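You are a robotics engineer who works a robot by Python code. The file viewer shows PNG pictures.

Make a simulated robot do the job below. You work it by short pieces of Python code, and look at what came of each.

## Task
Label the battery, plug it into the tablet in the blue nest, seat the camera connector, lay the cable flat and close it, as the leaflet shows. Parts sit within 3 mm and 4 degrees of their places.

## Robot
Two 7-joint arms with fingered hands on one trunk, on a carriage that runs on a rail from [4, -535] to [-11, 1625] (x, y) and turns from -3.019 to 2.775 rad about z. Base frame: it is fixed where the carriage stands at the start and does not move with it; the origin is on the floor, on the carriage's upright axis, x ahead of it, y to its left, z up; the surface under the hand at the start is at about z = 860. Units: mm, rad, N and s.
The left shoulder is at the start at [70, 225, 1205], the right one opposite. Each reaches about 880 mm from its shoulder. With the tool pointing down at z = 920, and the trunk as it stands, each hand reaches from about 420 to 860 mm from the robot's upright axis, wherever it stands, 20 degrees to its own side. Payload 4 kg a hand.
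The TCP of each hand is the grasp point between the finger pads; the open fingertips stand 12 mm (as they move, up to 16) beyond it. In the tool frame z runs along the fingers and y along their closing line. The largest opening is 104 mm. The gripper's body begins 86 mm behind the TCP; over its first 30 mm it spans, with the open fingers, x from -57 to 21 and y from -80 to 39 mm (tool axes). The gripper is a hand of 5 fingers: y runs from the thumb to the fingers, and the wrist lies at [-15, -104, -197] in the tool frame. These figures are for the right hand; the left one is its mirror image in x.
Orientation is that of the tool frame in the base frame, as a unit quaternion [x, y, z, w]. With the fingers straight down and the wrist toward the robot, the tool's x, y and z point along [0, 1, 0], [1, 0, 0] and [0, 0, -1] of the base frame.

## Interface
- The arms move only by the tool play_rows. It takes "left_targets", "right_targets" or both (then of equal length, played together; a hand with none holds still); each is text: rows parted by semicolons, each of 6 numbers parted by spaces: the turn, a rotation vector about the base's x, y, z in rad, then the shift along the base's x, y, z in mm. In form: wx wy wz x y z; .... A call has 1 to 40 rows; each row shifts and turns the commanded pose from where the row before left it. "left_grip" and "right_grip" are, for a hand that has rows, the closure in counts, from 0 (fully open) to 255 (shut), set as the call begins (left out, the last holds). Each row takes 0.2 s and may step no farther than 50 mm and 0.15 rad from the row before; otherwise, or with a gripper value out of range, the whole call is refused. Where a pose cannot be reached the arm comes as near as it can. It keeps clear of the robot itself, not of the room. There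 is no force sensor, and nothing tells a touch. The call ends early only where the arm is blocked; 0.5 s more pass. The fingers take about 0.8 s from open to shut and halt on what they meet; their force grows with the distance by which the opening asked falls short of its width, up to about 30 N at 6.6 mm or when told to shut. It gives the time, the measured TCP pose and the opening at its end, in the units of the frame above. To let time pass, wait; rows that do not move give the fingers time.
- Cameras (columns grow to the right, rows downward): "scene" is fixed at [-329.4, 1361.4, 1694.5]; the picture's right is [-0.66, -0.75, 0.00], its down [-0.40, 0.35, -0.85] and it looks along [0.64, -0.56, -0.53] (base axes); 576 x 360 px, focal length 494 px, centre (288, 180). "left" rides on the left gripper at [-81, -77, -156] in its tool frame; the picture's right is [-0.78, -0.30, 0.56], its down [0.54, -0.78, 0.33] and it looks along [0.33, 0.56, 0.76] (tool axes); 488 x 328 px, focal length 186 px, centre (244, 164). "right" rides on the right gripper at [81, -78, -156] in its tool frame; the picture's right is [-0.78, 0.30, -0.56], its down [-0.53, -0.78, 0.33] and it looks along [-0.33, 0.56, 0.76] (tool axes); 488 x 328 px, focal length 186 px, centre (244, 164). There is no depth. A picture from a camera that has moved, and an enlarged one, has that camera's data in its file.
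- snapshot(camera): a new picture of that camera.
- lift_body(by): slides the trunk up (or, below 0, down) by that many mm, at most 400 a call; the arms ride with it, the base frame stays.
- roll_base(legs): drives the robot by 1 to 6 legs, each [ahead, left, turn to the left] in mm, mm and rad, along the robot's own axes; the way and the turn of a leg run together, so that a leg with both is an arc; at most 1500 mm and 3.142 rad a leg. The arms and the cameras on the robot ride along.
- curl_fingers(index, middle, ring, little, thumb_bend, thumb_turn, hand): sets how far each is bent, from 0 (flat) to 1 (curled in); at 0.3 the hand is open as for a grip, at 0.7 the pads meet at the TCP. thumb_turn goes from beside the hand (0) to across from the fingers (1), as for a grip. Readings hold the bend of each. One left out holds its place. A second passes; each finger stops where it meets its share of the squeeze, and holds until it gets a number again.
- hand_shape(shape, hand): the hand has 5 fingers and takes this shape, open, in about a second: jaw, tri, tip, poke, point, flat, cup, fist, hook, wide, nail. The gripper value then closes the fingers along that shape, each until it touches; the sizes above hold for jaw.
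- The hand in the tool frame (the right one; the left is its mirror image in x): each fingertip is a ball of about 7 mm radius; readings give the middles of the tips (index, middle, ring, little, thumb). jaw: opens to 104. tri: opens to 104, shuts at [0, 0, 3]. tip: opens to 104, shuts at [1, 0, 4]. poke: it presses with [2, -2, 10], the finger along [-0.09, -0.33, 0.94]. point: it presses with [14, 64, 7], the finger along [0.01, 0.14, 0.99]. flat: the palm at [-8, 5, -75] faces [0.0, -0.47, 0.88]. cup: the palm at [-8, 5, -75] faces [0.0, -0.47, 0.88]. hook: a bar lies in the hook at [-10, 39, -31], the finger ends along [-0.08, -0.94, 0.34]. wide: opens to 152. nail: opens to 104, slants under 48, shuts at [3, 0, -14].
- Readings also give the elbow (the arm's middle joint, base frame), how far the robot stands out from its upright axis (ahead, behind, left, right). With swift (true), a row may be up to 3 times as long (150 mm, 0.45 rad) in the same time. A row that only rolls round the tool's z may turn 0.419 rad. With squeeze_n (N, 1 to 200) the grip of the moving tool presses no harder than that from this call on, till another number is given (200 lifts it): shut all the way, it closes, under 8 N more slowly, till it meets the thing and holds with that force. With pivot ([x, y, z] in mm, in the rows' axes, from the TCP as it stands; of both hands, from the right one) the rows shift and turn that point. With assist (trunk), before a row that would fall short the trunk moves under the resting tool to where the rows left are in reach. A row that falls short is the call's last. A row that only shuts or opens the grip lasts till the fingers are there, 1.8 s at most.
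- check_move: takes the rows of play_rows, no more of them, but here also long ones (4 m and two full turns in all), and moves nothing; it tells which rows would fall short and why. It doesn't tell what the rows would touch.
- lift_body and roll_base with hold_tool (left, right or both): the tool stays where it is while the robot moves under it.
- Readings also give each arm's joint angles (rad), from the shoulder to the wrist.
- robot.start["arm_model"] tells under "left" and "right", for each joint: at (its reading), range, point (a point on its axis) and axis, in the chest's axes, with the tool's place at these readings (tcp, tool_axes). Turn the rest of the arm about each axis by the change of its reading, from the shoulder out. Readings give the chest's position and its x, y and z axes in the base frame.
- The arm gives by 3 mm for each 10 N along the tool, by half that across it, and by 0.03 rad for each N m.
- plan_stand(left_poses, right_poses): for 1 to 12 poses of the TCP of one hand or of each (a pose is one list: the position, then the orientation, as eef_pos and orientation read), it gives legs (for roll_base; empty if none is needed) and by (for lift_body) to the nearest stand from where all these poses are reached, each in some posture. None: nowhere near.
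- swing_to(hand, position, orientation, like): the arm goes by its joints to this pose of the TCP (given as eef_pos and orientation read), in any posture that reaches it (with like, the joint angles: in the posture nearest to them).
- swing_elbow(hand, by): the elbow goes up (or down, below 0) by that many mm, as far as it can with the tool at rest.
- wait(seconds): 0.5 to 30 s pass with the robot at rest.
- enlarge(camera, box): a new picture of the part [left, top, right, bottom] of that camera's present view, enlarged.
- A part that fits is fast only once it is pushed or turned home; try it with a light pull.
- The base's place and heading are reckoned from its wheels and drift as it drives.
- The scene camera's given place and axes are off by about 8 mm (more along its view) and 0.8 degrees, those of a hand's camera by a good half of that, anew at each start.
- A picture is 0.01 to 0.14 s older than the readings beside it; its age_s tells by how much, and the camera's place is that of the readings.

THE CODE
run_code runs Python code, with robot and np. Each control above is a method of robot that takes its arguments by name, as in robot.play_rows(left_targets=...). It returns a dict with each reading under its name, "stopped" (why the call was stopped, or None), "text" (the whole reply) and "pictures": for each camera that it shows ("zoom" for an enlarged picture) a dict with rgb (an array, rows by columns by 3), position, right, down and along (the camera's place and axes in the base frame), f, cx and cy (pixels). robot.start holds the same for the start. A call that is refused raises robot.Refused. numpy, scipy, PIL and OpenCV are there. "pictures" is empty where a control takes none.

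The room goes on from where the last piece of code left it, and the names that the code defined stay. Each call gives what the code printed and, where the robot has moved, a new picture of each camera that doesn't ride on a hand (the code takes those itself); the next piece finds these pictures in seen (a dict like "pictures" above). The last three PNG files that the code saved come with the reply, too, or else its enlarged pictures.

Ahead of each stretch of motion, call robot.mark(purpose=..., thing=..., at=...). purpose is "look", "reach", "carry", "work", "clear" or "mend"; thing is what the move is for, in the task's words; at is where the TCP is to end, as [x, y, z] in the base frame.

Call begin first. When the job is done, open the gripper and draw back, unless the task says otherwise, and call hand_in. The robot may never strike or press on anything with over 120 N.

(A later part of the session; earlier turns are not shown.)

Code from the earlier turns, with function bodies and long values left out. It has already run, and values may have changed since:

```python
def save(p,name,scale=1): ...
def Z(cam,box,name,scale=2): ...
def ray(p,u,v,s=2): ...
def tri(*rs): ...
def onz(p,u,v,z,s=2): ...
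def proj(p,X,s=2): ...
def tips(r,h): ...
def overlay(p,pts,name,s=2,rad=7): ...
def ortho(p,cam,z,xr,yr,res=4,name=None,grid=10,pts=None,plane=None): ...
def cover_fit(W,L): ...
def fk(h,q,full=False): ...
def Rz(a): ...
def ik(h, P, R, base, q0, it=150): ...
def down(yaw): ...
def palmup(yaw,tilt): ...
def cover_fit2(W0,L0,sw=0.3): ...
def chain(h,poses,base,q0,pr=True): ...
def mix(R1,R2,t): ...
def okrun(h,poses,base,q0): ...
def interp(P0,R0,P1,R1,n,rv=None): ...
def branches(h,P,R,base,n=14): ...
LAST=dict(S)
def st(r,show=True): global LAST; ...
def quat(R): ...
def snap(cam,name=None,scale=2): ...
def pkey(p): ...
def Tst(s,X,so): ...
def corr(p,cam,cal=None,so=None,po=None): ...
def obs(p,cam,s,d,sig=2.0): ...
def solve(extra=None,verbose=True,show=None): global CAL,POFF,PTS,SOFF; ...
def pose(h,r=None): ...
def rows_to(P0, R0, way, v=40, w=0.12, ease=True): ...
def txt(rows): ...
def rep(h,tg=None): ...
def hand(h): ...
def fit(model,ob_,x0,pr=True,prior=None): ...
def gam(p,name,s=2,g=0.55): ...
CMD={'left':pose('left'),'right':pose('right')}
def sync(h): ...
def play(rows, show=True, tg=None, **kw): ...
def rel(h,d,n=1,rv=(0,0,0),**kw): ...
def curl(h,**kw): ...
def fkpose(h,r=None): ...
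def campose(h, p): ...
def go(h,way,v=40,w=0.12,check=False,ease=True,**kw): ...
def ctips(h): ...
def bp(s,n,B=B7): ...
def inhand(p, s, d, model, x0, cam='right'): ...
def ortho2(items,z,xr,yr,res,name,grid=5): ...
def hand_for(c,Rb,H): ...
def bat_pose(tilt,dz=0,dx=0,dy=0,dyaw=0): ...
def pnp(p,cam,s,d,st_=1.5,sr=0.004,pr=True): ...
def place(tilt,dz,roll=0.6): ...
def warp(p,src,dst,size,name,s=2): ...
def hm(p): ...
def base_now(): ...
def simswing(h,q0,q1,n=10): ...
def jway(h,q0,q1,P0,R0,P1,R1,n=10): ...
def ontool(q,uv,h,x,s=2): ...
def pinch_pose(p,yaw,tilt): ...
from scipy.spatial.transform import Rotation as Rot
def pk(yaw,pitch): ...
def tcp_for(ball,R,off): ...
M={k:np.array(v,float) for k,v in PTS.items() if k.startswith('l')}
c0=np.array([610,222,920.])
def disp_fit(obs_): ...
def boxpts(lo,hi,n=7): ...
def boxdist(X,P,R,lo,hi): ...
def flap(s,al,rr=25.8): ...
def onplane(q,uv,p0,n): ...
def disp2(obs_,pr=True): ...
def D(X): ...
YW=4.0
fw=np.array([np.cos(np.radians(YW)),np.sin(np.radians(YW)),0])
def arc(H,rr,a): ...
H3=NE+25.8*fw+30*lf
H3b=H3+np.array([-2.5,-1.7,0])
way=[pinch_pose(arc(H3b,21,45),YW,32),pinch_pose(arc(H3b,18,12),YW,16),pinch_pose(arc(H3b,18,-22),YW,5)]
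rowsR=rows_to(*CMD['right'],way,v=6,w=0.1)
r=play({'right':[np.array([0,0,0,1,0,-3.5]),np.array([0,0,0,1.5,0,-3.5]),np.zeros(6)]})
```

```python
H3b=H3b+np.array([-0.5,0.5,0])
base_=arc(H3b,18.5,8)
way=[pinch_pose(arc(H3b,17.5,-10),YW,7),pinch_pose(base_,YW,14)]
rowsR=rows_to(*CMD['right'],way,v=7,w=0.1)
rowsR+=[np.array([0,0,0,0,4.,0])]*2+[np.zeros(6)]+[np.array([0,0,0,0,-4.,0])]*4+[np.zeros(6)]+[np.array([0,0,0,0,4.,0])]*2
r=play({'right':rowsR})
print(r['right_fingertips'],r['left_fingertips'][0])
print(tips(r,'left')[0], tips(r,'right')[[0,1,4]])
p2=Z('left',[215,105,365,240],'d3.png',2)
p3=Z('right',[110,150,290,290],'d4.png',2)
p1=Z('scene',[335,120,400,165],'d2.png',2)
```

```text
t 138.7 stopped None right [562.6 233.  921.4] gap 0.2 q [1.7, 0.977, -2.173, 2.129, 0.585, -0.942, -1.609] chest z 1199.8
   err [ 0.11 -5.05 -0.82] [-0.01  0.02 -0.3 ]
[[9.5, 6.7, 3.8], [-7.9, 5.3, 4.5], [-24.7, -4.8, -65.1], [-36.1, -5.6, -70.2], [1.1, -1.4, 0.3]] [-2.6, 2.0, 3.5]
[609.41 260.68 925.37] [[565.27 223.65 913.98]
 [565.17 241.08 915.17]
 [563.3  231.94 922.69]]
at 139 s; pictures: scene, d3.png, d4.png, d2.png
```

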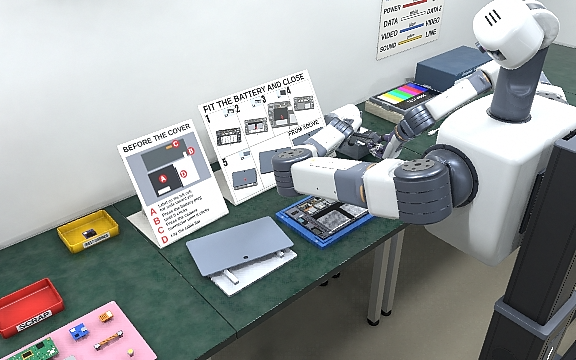

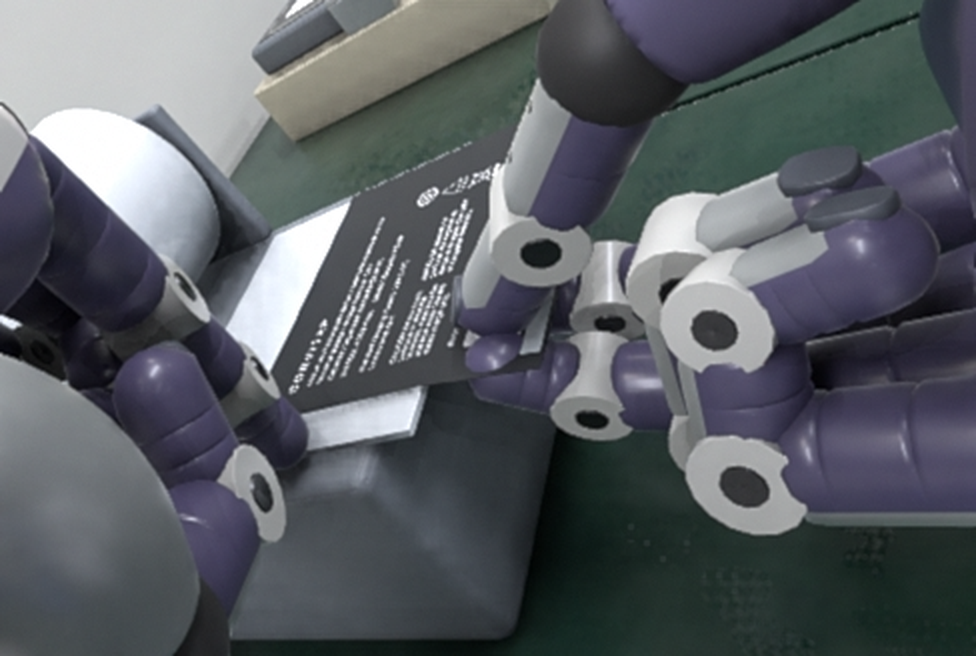

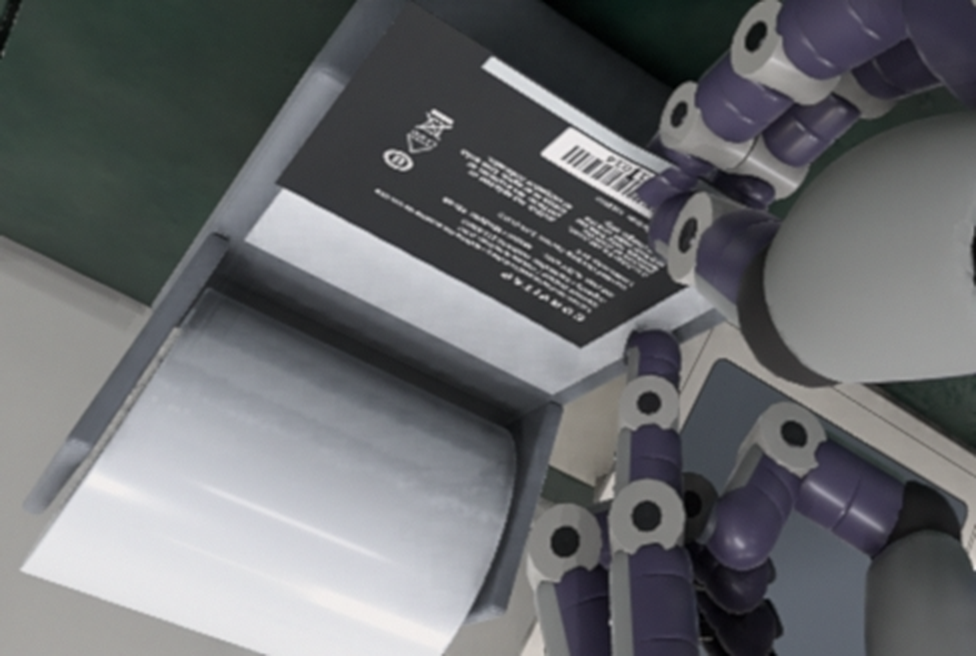

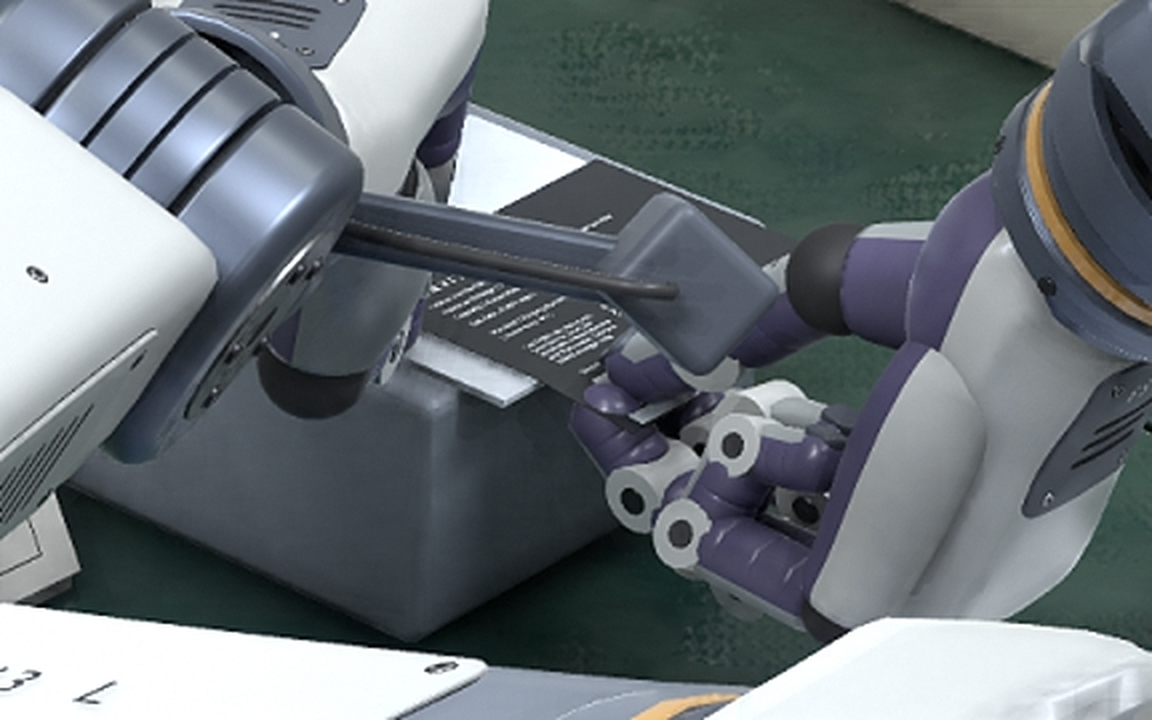

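```python
qL=corr(p2,'left'); qR=corr(p3,'right'); qS=corr(p1,'scene')
print('label'); xl=disp2([(qR,{'lab fr':(276,183),'lab fl':(581,346),'lab nr':(399,0)}),(qL,{'lab fr':(352,197),'lab fl':(262,418)}),(qS,{'lab fr':(594,159),'lab nl':(631,432)})])
print('disp'); xd=disp2([(qR,{'liner fr':(247,240),'liner fl':(548,392)}),(qL,{'liner fr':(275,229),'liner nl':(411,430)}),(qS,{'liner nl':(504,402),'liner fr':(459,107)})])
def DD(x,X): return c0+np.array([x[0],x[1],0])+Rot.from_rotvec([0,0,x[2]]).as_matrix()@(np.array(X,float)-c0)
for k in M: print(k,np.round(DD(xl if k.startswith('lab') else xd,M[k]),1))
```

```text
label
[ -1.  -18.1] 1.97 [ 0.  -0.9  0.2 -1.3  0.6 -0.6  0.2 -0.2 -4.1  2.3  0.5 -0.3  2.1 -1.8]
[  0.4 -17.6] 2.25 [ 0.   0.1 -0.  -0.7  0.1  0.4]
[ -2.8 -21.3] 6.22 [-0.2 -0.5  0.1  0.4]
[ -1.6 -15.6] 1.19 [-0.   0.8  0.  -0.7]
disp
[  0.4 -11.3] 1.06 [-0.5 -0.5  0.8  0.4 -0.5  2.2 -1.2 -0.8  0.2 -1.2  1.8  1. ]
[  0.9 -10.8] 0.71 [-0.4 -0.4  0.4  0.7]
[ -1.  -11.4] 0.4 [ 1.   1.2 -0.6 -0.7]
[  0.9 -10.6] 1.8 [ 0.  -1.  -0.   1.1]
lab fl [632.5 251.3 920.1]
lab fr [638.6 164.3 920.3]
lab nl [555.1 245.  919.7]
lab nr [561.9 158.1 920.6]
liner fl [666.  264.3 920.2]
liner fr [671.5 169.  920.2]
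liner nl [580.4 257.9 920. ]
liner nr [586.  162.5 920. ]
at 139 s; pictures: none, as the robot has not moved
```

```python
NE=np.array([559.7,202.3,920.5])
pin4=NE+11.5*fw
robot.mark(purpose='reach',thing='label',at=np.round(pinch_pose(pin4,YW,12)[0]).tolist())
P,R=CMD['right']
rowsR=[np.array([0,0,0,0,-4.,-1]),np.zeros(6)]+rows_to(P+[0,-4,-1],R,[pinch_pose(pin4-2*fw,YW,12),pinch_pose(pin4,YW,12)],v=10,w=0.1)
r=play({'right':rowsR},right_grip=195)
p3=Z('right',[110,150,290,290],'d4.png',2)
print(tips(r,'right')[[0,1,4]])
r=play({'right':[np.zeros(6)]},right_grip=255,squeeze_n=30)
print(r['right_fingertips'])
robot.mark(purpose='work',thing='label (work it off its liner)',at=[569,192,931])
rowsR=[np.array([0,0,0,0.5,0,4.]),np.array([0,0,0,0.5,0,4.]),np.array([0,0,0,0,-2,3.]),np.array([0,0,0,0,-5,0]),np.array([0,0,0,0,-5,1.])]
r=play({'right':rowsR,'left':[np.array([0,0,0,0,0,-1.5])]})
print(r['right_fingertips'],r['left_fingertips'][0])
print(tips(r,'left')[0], tips(r,'right')[[0,1,4]])
p2=Z('left',[215,105,365,240],'d3.png',2)
p3=Z('right',[110,150,290,290],'d4.png',2)
p1=Z('scene',[335,120,400,165],'d2.png',2)
```

```text
t 140.7 stopped None right [569.4 202.9 919.8] gap 24.8 q [1.662, 1.077, -2.149, 2.105, 0.541, -0.867, -1.688] chest z 1200.8
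   err [ 0.98 -0.01  0.25] [0.01 0.35 0.09]
[[569.71 194.41 901.13]
 [567.95 211.83 901.15]
 [576.82 203.52 938.85]]
t 142.3 stopped None right [568.3 202.5 921.7] gap 7.2 q [1.663, 1.079, -2.149, 2.105, 0.543, -0.867, -1.689] chest z 1201.4
   err [-0.12 -0.41  2.15] [ 0.06  0.29 -0.09]
[[8.8, 10.4, 3.6], [-9.0, 12.9, 1.2], [-24.9, -7.5, -57.3], [-36.1, -8.1, -62.9], [-0.3, 1.2, -0.8]]
t 144.7 stopped None right [568.8 191.2 932.3] gap 7.7 q [1.696, 1.117, -2.15, 2.107, 0.586, -0.848, -1.747] chest z 1202.3
   err [-0.62  0.29  0.75] [-0.04  0.18  0.04]
t 144.7 stopped None left [607.2 267.9 926.1] gap 0.4 q [1.251, 0.113, -1.587, 1.272, 0.834, -0.291, 0.483] chest z 1202.3
   err [-2.37  2.68  3.66] [ 0.03 -0.11  0.03]
[[5.3, 9.1, 2.9], [-11.1, 12.0, 2.9], [-25.8, -4.4, -65.3], [-37.3, -6.1, -69.8], [-2.3, 2.7, -1.3]] [-2.9, -3.2, 1.7]
[603.73 268.11 923.02] [[570.09 185.97 922.8 ]
 [568.32 202.29 919.95]
 [566.8  193.36 929.93]]
at 145 s; pictures: scene, d3.png, d4.png, d2.png
```

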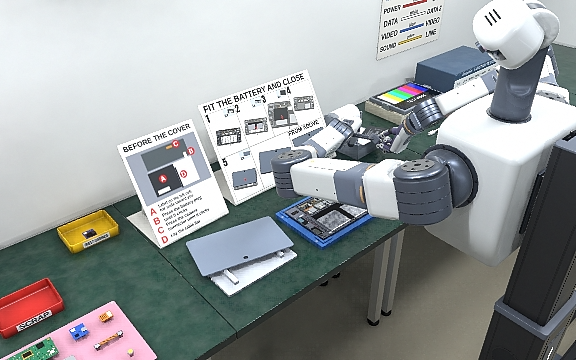

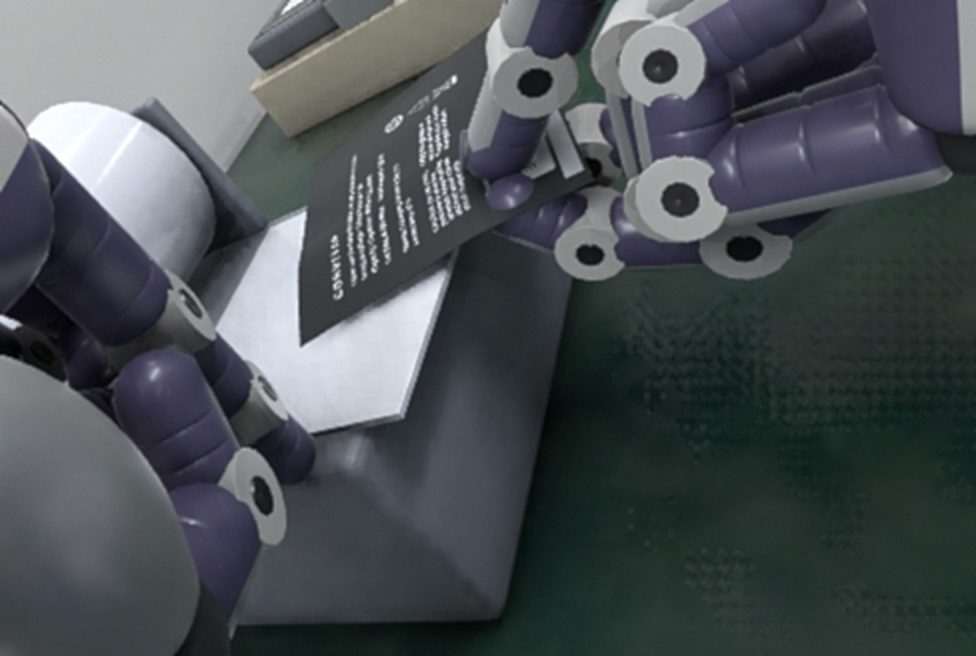

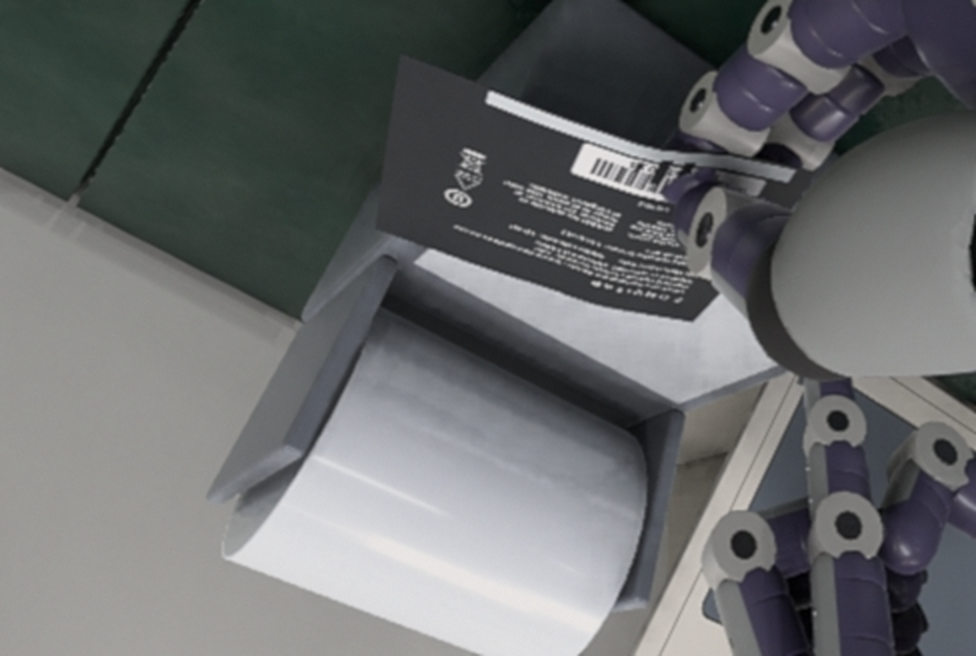

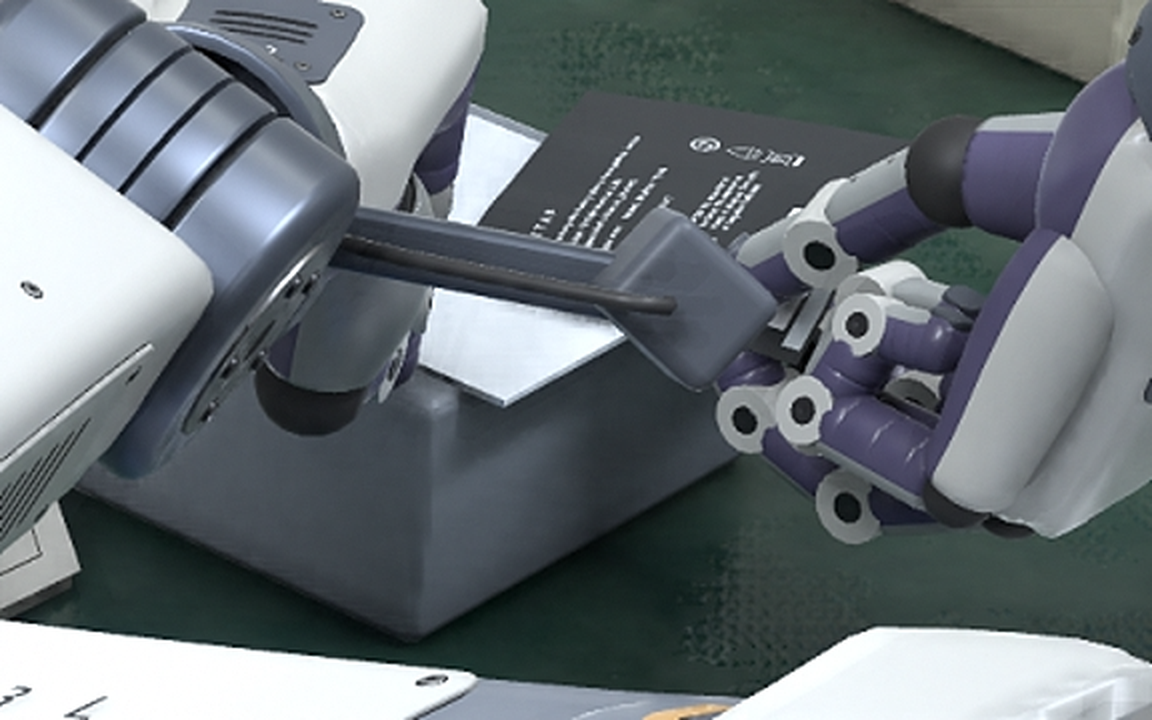

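```python
qL=corr(p2,'left'); qR=corr(p3,'right'); qS=corr(p1,'scene')
print('fl',tri(ray(qL,302,346),ray(qR,694,322)))
print('fr',tri(ray(qL,318,168),ray(qR,377,231),ray(qS,587,93)))
print('nl',tri(ray(qL,590,181),ray(qS,806,372)))
pz=Z('left',[250,110,340,180],'d3.png',2)
pz2=Z('right',[170,150,310,240],'d4.png',2)
pz3=Z('scene',[355,122,400,152],'d2.png',2)
```

```text
fl (array([620.49, 231.88, 920.09]), [0.5, 0.5])
fr (array([653.84, 151.08, 925.26]), [1.5, 1.3, 0.3])
nl (array([554.07, 194.12, 914.01]), [0.4, 0.4])
at 145 s; pictures: d3.png, d4.png, d2.png
```

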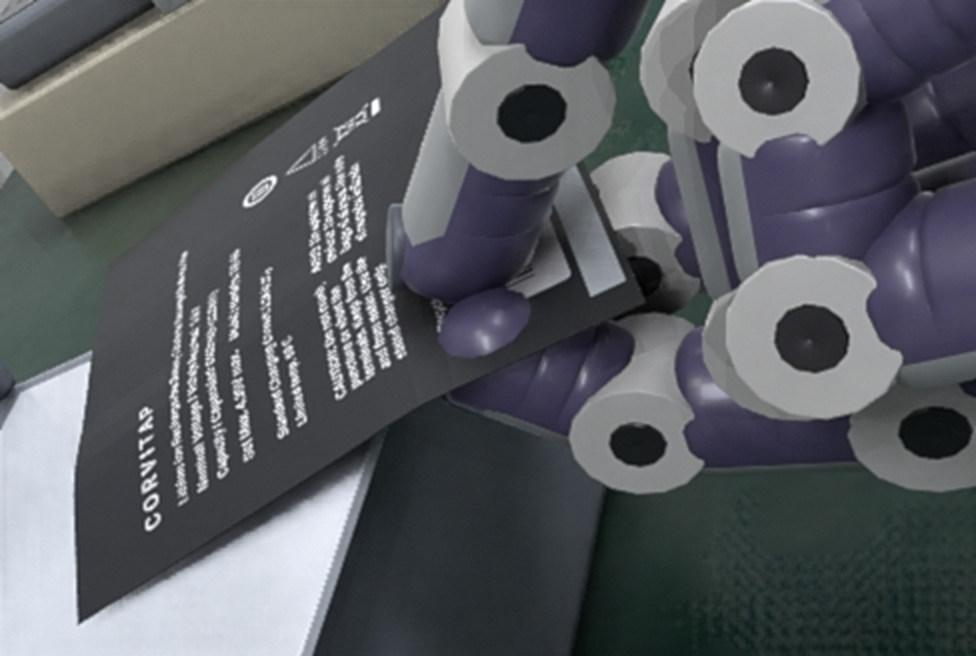

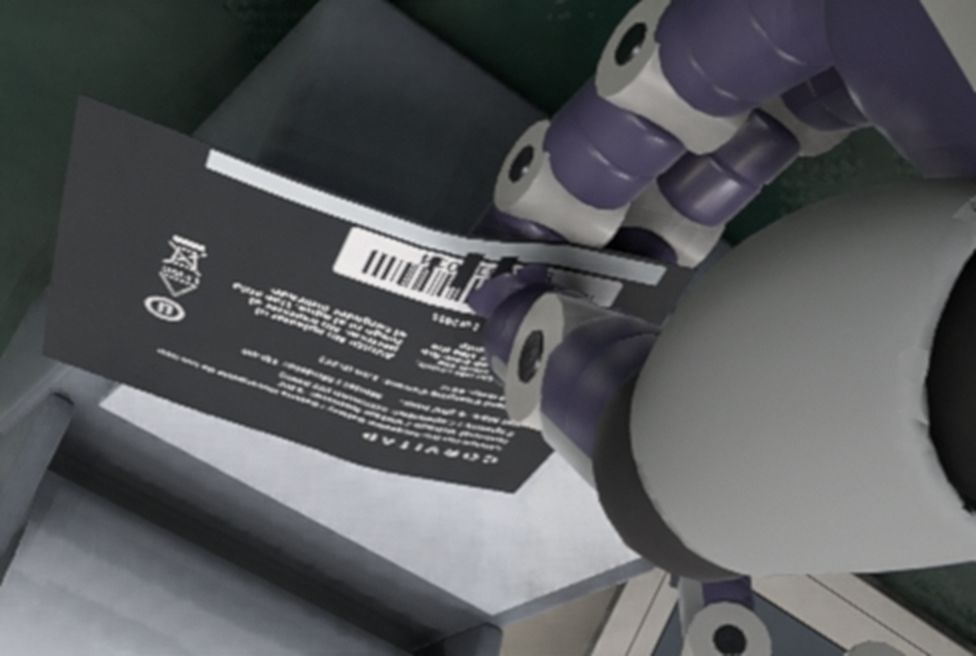

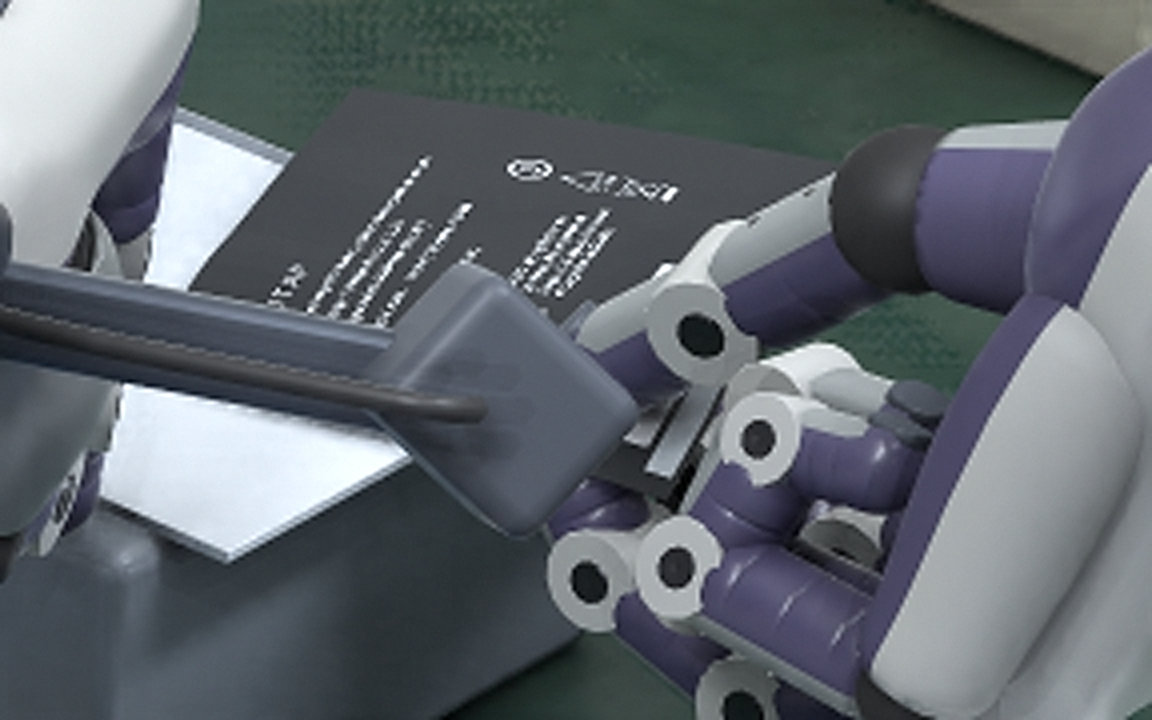

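```python
robot.mark(purpose='carry',thing='label',at=[560,195,958])
rowsR=[np.array([0,0,0,-1,0,5.]),np.array([0,0,0,-3,1,10.]),np.array([0,0,0,-4,2,10.])]
r=play({'right':rowsR,'left':[np.array([0,0,0,0,0,2.])]})
print(r['right_fingertips'],r['left_fingertips'][0])
print(tips(r,'left')[0], tips(r,'right')[[0,1,4]])
p2=Z('left',[225,80,365,200],'d3.png',2)
p3=Z('right',[150,140,310,260],'d4.png',2)
p1=Z('scene',[345,112,405,152],'d2.png',2)
```

```text
t 145.8 stopped None right [560.9 195.4 958.4] gap 7.1 q [1.756, 1.147, -2.136, 2.164, 0.654, -0.895, -1.791] chest z 1202.3
   err [-0.52  1.49  1.85] [-0.1   0.23  0.1 ]
t 145.8 stopped None left [607.4 270.5 926.7] gap 0.4 q [1.255, 0.115, -1.588, 1.272, 0.838, -0.293, 0.482] chest z 1202.3
   err [-2.17  5.28  2.26] [ 0.03 -0.11  0.03]
[[5.3, 9.1, 2.9], [-10.6, 11.3, 0.9], [-25.8, -4.4, -65.3], [-37.3, -6.1, -69.8], [-2.1, 1.4, -0.1]] [-2.9, -2.2, 2.0]
[604.44 269.83 923.86] [[562.18 190.17 948.9 ]
 [558.63 205.85 947.15]
 [560.36 197.46 957.05]]
at 146 s; pictures: scene, d3.png, d4.png, d2.png
```

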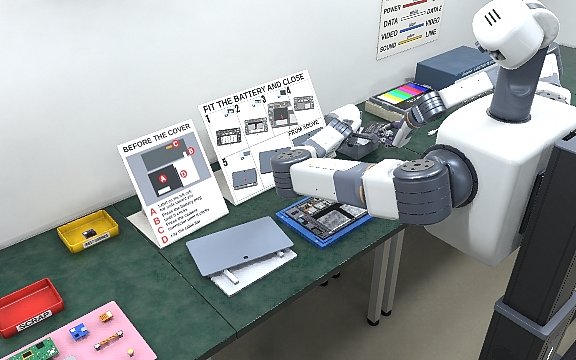

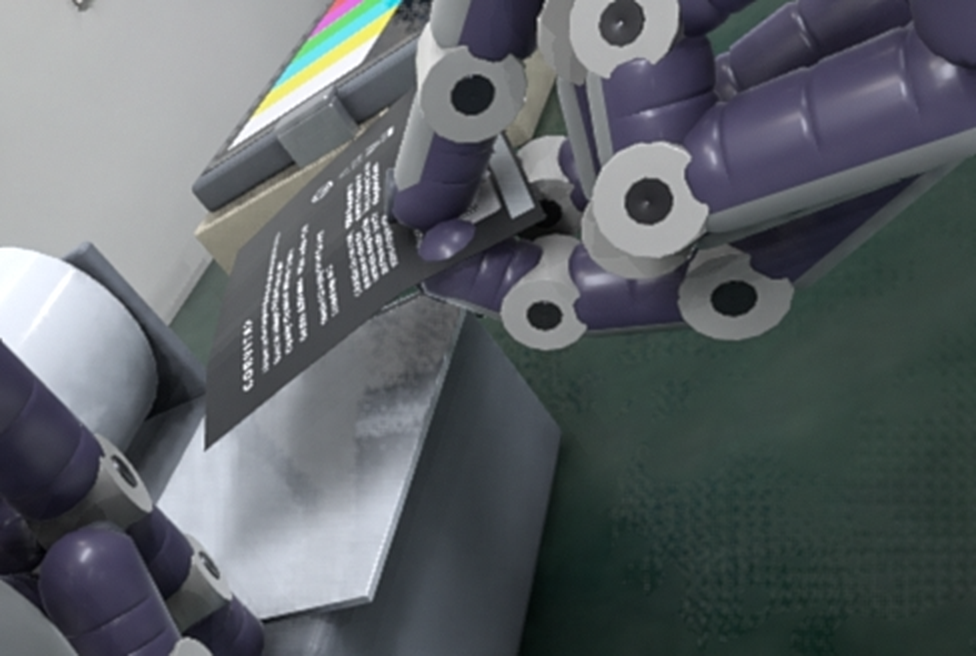

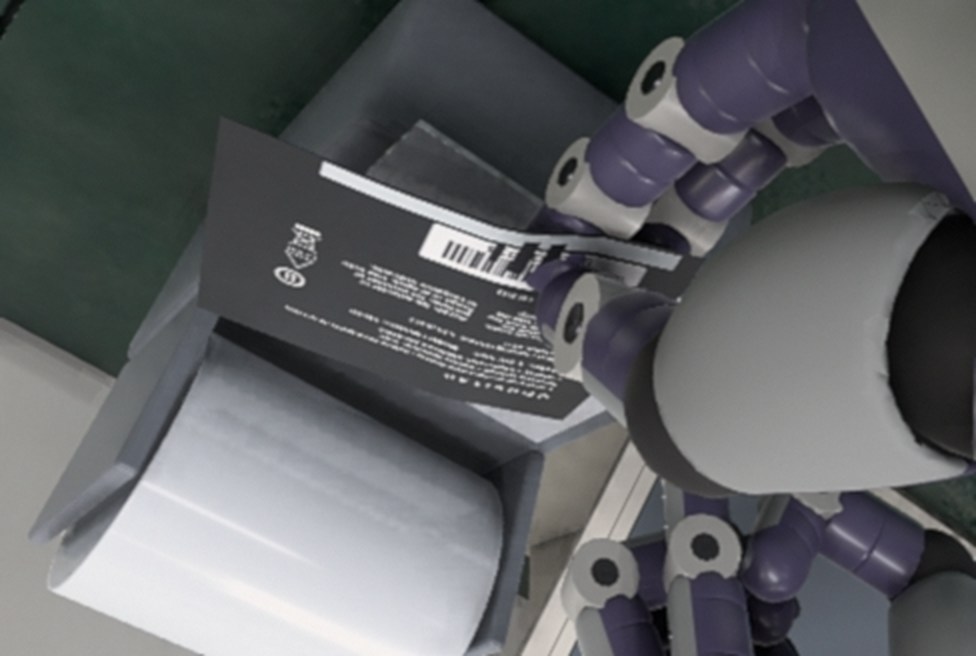

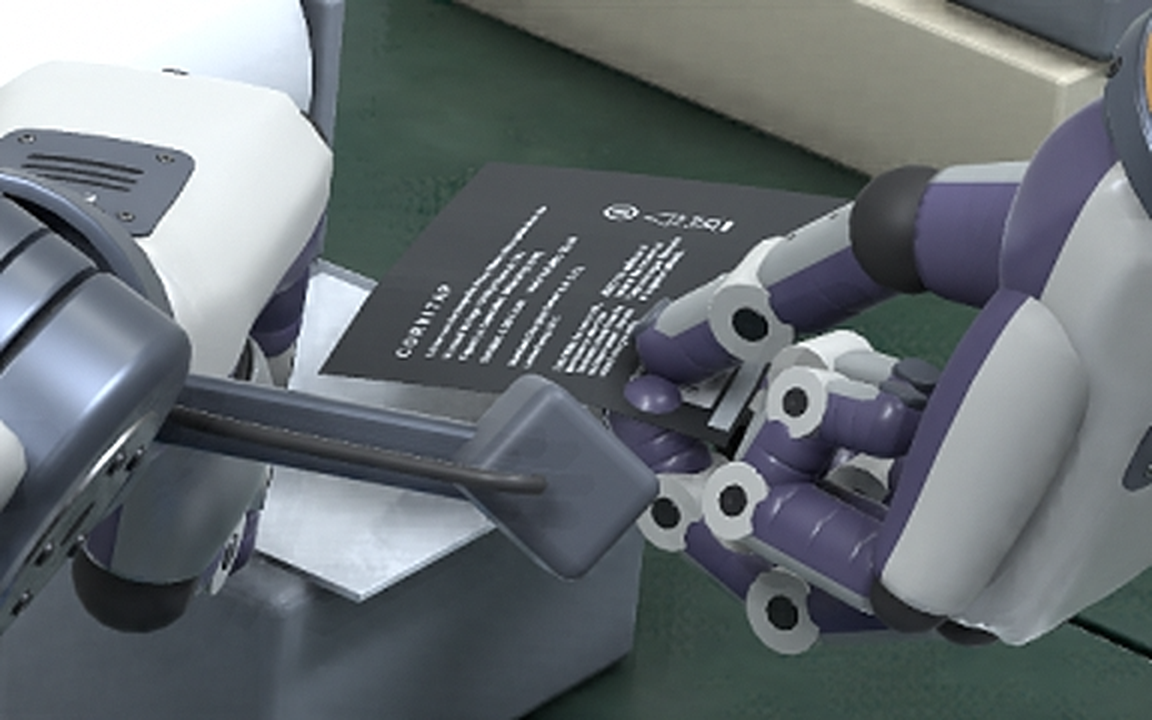

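```python
qL=corr(p2,'left'); qR=corr(p3,'right'); qS=corr(p1,'scene')
Lc={}
Lc['fl']=tri(ray(qL,205,450),ray(qR,563,419),ray(qS,319,372))
Lc['fr']=tri(ray(qL,243,241),ray(qR,197,307),ray(qS,490,163))
Lc['nl']=tri(ray(qL,546,218),ray(qR,694,258),ray(qS,730,448))
Lc['Li']=tri(ray(qL,322,192),ray(qR,289,277),ray(qS,620,212))
Lc['bar']=tri(ray(qL,391,131),ray(qR,308,230),ray(qS,727,225))
for k,v in Lc.items(): print(k,np.round(v[0],1),v[1])
o,d=ray(qR,222,117)
ts=np.linspace(100,260,3201); X=o+ts[:,None]*d
e=(np.linalg.norm(X-Lc['fr'][0],axis=1)-77.3)**2+(np.linalg.norm(X-Lc['nl'][0],axis=1)-87)**2
print('nr',X[np.argmin(e)],e.min())
print(np.linalg.norm(Lc['fl'][0]-Lc['fr'][0]),np.linalg.norm(Lc['fl'][0]-Lc['nl'][0]),np.linalg.norm(Lc['nl'][0]-Lc['fr'][0]))
print(pose('right'))
```

```text
fl [613.5 234.8 943.6] [0.5, 0.1, 0.4]
fr [643.4 153.1 949.5] [1.6, 0.5, 1.8]
nl [542.2 205.2 946.8] [0.5, 1.1, 0.8]
Li [608.5 158.5 953.4] [0.4, 0.2, 0.6]
bar [588.3 151.9 955.9] [0.5, 0.1, 0.5]
nr [571.77 125.9  958.57] 2.6063284871905448
87.16193792355692 77.30128433948565 113.80351674133897
(array([560.9, 195.4, 958.4]), array([[ 0.07, -0.21,  0.97],
       [-1.  , -0.02,  0.07],
       [ 0.  , -0.98, -0.21]]))
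at 146 s; pictures: none, as the robot has not moved
```

```python
Pm,Rm=pose('right'); Pc,Rc=CMD['right']
LAB={'fl':Lc['fl'][0],'fr':Lc['fr'][0],'nl':Lc['nl'][0],'nr':np.array([571.8,125.9,958.6])}
LT={k:Rm.T@(v-Pm) for k,v in LAB.items()}
print({k:np.round(v,1) for k,v in LT.items()})
def Rv(ax,deg): ax=np.array(ax,float); return Rot.from_rotvec(ax/np.linalg.norm(ax)*np.radians(deg)).as_matrix()
def labR(pitch,roll=4,yaw=0.3):
    return Rv([0,0,1],yaw)@Rv([0,1,0],pitch)@Rv([1,0,0],roll)@Rv([0,0,1],-21)@Rc
B=(480.4,0,1202.3)
qr=np.array(LAST['right_joint angles']); ql=np.array(LAST['left_joint angles'])
FM={'iTip':([5.3,9.1,2.9],7.5),'mTip':([-10.6,11.3,0.9],7.5),'iDIP':([7,26,-7],8.5),'mDIP':([-11,29,-8],8.5),'iPIP':([8,42,-34],9.5),'mPIP':([-11,46,-35],9.5),'rPIP':([-30,32,-47],9.5),'lPIP':([-48,25,-57],9),'MCP':([-11,22,-85],12),'thumb':([-2,1.4,0],7.5),'wrist':([-15,-104,-197],45)}
for pitch in (28,35,42):
    R=labR(pitch); P=np.array([387,598,900.])-R@np.array([-2,6,1.])
    print(pitch,np.round(P,1),'z axis',np.round(R[:,2],2),'x axis',np.round(R[:,0],2))
    print({k:np.round(P+R@np.array(v[0])-[0,0,v[1]]).tolist() for k,v in FM.items()})
    poses=[(str(i),Pc+(P+[0,0,40]-Pc)*t,mix(Rc,R,t)) for i,t in enumerate(np.linspace(0,1,5)[1:])]+[('end',P,R)]
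    chain('right',poses,B,qr)
poses=[('a',np.array([560,420,1000.]),pk(-65,30)),('b',np.array([490,640,960.]),pk(-90,30)),('c',np.array([433,595,882.]),pk(-90,30)),('d',np.array([433,595,882.]),pk(-105,30))]
chain('left',poses,B,ql)
```

```text
{'fl': array([-35.5,   2.7,  57.2]), 'fr': array([48.1, -8.1, 79.3]), 'nl': array([-11.1,  15.1, -15.1]), 'nr': array([70.1, -1.4,  5.7])}
28 [389.5 595.6 905.4] z axis [ 0.72 -0.27 -0.64] x axis [-0.28 -0.96  0.08]
{'iTip': [384.0, 591.0, 889.0], 'mTip': [386.0, 607.0, 888.0], 'iDIP': [366.0, 594.0, 882.0], 'mDIP': [369.0, 612.0, 879.0], 'iPIP': [336.0, 602.0, 886.0], 'mPIP': [338.0, 621.0, 882.0], 'rPIP': [344.0, 641.0, 899.0], 'lPIP': [346.0, 660.0, 910.0], 'MCP': [317.0, 632.0, 930.0], 'thumb': [389.0, 598.0, 897.0], 'wrist': [318.0, 649.0, 1065.0]}
   0 [ 1.32  0.89 -1.61  2.27  0.71 -1.43 -1.66] err 0.0 m 0.24 [ 291.    3. 1145.]
   1 [ 1.6   0.47 -1.85  2.2   0.99 -1.51 -1.22] err 0.0 m 0.31 [ 381.  118. 1205.]
   2 [ 1.7   0.09 -1.87  2.    1.29 -1.48 -1.  ] err 0.0 m 0.49 [ 408.  244. 1240.]
   3 [ 1.65 -0.22 -1.78  1.69  1.48 -1.53 -0.95] err 0.0 m 0.18 [ 397.  348. 1225.]
   end [ 1.53 -0.22 -1.81  1.66  1.36 -1.54 -0.95] err 0.0 m 0.18 [ 397.  348. 1183.]
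35 [390.1 595.6 905. ] z axis [ 0.64 -0.27 -0.72] x axis [-0.27 -0.96  0.11]
{'iTip': [384.0, 591.0, 890.0], 'mTip': [385.0, 607.0, 888.0], 'iDIP': [365.0, 594.0, 885.0], 'mDIP': [367.0, 612.0, 881.0], 'iPIP': [336.0, 602.0, 892.0], 'mPIP': [338.0, 621.0, 888.0], 'rPIP': [345.0, 641.0, 904.0], 'lPIP': [349.0, 660.0, 915.0], 'MCP': [323.0, 632.0, 938.0], 'thumb': [390.0, 598.0, 896.0], 'wrist': [344.0, 650.0, 1072.0]}
   0 [ 1.35  0.89 -1.62  2.26  0.76 -1.42 -1.67] err 0.0 m 0.25 [ 294.    4. 1151.]
   1 [ 1.61  0.48 -1.83  2.17  1.07 -1.49 -1.27] err 0.0 m 0.34 [ 381.  117. 1210.]
   2 [ 1.69  0.11 -1.84  1.95  1.39 -1.47 -1.09] err 0.0 m 0.51 [ 408.  238. 1238.]
   3 [ 1.63 -0.19 -1.76  1.63  1.58 -1.52 -1.05] err 0.0 m 0.21 [ 399.  340. 1220.]
   end [ 1.52 -0.19 -1.78  1.61  1.47 -1.52 -1.05] err 0.0 m 0.21 [ 399.  340. 1182.]
42 [390.7 595.6 904.6] z axis [ 0.54 -0.27 -0.79] x axis [-0.26 -0.96  0.15]
{'iTip': [384.0, 591.0, 890.0], 'mTip': [385.0, 607.0, 888.0], 'iDIP': [364.0, 594.0, 887.0], 'mDIP': [366.0, 612.0, 884.0], 'iPIP': [337.0, 602.0, 899.0], 'mPIP': [338.0, 621.0, 894.0], 'rPIP': [347.0, 641.0, 909.0], 'lPIP': [352.0, 660.0, 919.0], 'MCP': [330.0, 632.0, 946.0], 'thumb': [390.0, 598.0, 896.0], 'wrist': [370.0, 650.0, 1075.0]}
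   0 [ 1.38  0.88 -1.63  2.25  0.81 -1.42 -1.68] err 0.0 m 0.27 [ 297.    6. 1157.]
   1 [ 1.62  0.48 -1.82  2.14  1.16 -1.48 -1.32] err 0.0 m 0.37 [ 381.  117. 1214.]
   2 [ 1.68  0.12 -1.81  1.9   1.48 -1.47 -1.18] err 0.0 m 0.52 [ 408.  233. 1235.]
   3 [ 1.61 -0.18 -1.73  1.56  1.68 -1.53 -1.15] err 0.0 m 0.22 [ 401.  335. 1213.]
   end [ 1.51 -0.18 -1.76  1.54  1.58 -1.53 -1.16] err 0.0 m 0.22 [ 400.  336. 1177.]
   a [ 1.13  0.58 -1.26  1.79  1.25 -0.53 -0.02] err 0.0 m 0.73 [ 339.  877. 1083.]
   b [ 0.53  0.76 -0.41  1.69  1.95 -1.35 -1.12] err 0.0 m 0.66 [214. 933. 994.]
   c [ 0.28  0.7  -0.41  1.83  1.82 -1.22 -1.18] err 0.0 m 0.69 [161. 919. 954.]
   d [ 0.49  0.7  -0.59  1.65  1.96 -1.4  -1.36] err 0.0 m 0.61 [210. 915. 973.]
at 146 s; pictures: none, as the robot has not moved
```

```python
RP=labR(35); PINT=np.array([-2,6,1.])
Phov=np.array([387,598,938.])-RP@PINT
RL2=pk(-90,30)
PL0,RL0=CMD['left']
wayL=[(PL0+[-4,14,22],RL0),(np.array([565,400,1000.]),pk(-65,30)),(np.array([500,620,985.]),pk(-88,30)),(np.array([472,655,950.]),RL2)]
wayR=[(Pc+[-25,10,15],Rc),(np.array([470,360,975.]),mix(Rc,RP,0.45)),(Phov+[5,-20,18],RP),(Phov,RP)]
rowsL=rows_to(PL0,RL0,wayL,v=38,w=0.12); rowsR=[np.zeros(6)]*2+rows_to(Pc,Rc,wayR,v=32,w=0.1)
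def walk(P,R,rows,n):
    out=[]
    for i in range(n):
        if i<len(rows): P=P+rows[i][3:]; R=Rot.from_rotvec(rows[i][:3]).as_matrix()@R
        out.append((P,R))
    return out
SL=[([0,0,3],9),([-4,17,-42],10),([12,33,-35],10),([45,25,-50],12),([-6,-2,-41],10),([-10,-45,-70],17),([15,0,-90],35),([15,-50,-140],42),([15,-104,-197],45),([-81,-77,-156],25)]
SR=[(v[0],v[1]) for v in FM.values()]+[([-20,-10,-100],40),([-15,-55,-145],42),([81,-78,-156],25),([5,-45,-65],17)]+[(LT[k],5) for k in LT]
def clear(L,Rr):
    best=(1e9,)
    for i,(a,ra) in enumerate(SL):
        for j,(b,rb) in enumerate(SR):
            d=np.linalg.norm(L[0]+L[1]@np.array(a,float)-Rr[0]-Rr[1]@np.array(b,float))-ra-rb
            if d<best[0]: best=(round(d),i,j)
    return best
n=max(len(rowsL),len(rowsR))
print(len(rowsL),len(rowsR),[clear(a,b) for a,b in zip(walk(PL0,RL0,rowsL,n),walk(Pc,Rc,rowsR,n))])
pad=lambda r:list(r)+[np.zeros(6)]*(n-len(r))
print(robot.check_move(left_targets=txt(pad(rowsL)),right_targets=txt(pad(rowsR)))['text'][:600])
```

```text
13 18 [(27, 0, 15), (60, 0, 15), (88, 0, 15), (104, 0, 15), (114, 0, 15), (123, 0, 15), (132, 0, 15), (142, 0, 15), (151, 0, 15), (159, 0, 7), (161, 2, 11), (148, 2, 11), (134, 2, 11), (117, 2, 11), (93, 0, 15), (71, 0, 15), (60, 0, 15), (61, 0, 15)]
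every row is in reach
left fingertips at the last pose, as now bent (base frame): [[469.0, 655.0, 947.0], [481.0, 682.0, 988.0], [497.0, 689.0, 994.0], [509.0, 694.0, 998.0], [466.0, 678.0, 984.0]]
right fingertips at the last pose, as now bent (base frame): [[384.0, 590.0, 936.0], [385.0, 608.0, 934.0], [359.0, 638.0, 991.0], [360.0, 649.0, 994.0], [390.0, 598.0, 943.0]]
at 146 s; pictures: scene
```

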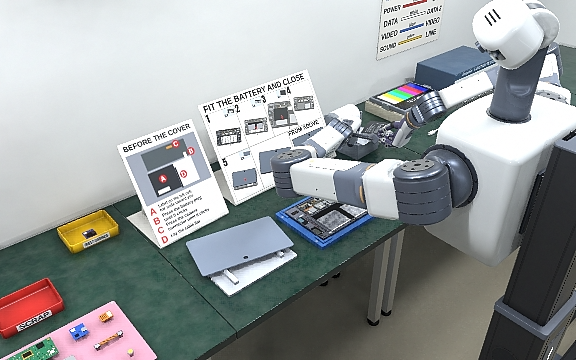

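```python
robot.mark(purpose='carry',thing='label',at=np.round(Phov).tolist())
r=play({'left':rowsL,'right':rowsR})
print(r['right_fingertips'],r['left_fingertips'][0])
p2=snap('left'); save(p2,'d3.png',2)
p3=snap('right'); save(p3,'d4.png',2)
p1=Z('scene',[285,165,385,240],'d2.png',2)
```

```text
t 150.9 stopped None left [470.7 655.2 949.8] gap 0.4 q [1.852, 1.014, -2.368, 1.721, 0.031, 0.841, 1.148] chest z 1200.0
   err [-1.3  0.2 -0.2] [-0.02 -0.19  0.17]
t 150.9 stopped None right [390.7 596.2 944.3] gap 6.5 q [1.503, -0.176, -1.646, 1.621, 1.457, -1.665, -1.065] chest z 1200.0
   err [0.56 0.59 1.26] [-0.06 -0.13 -0.14]
[[7.6, 8.1, 3.3], [-9.6, 11.1, 0.8], [-25.8, -4.4, -65.3], [-37.3, -6.1, -69.8], [-0.6, -0.3, -0.2]] [-2.8, 0.4, 3.4]
at 151 s; pictures: scene, d3.png, d4.png, d2.png
```

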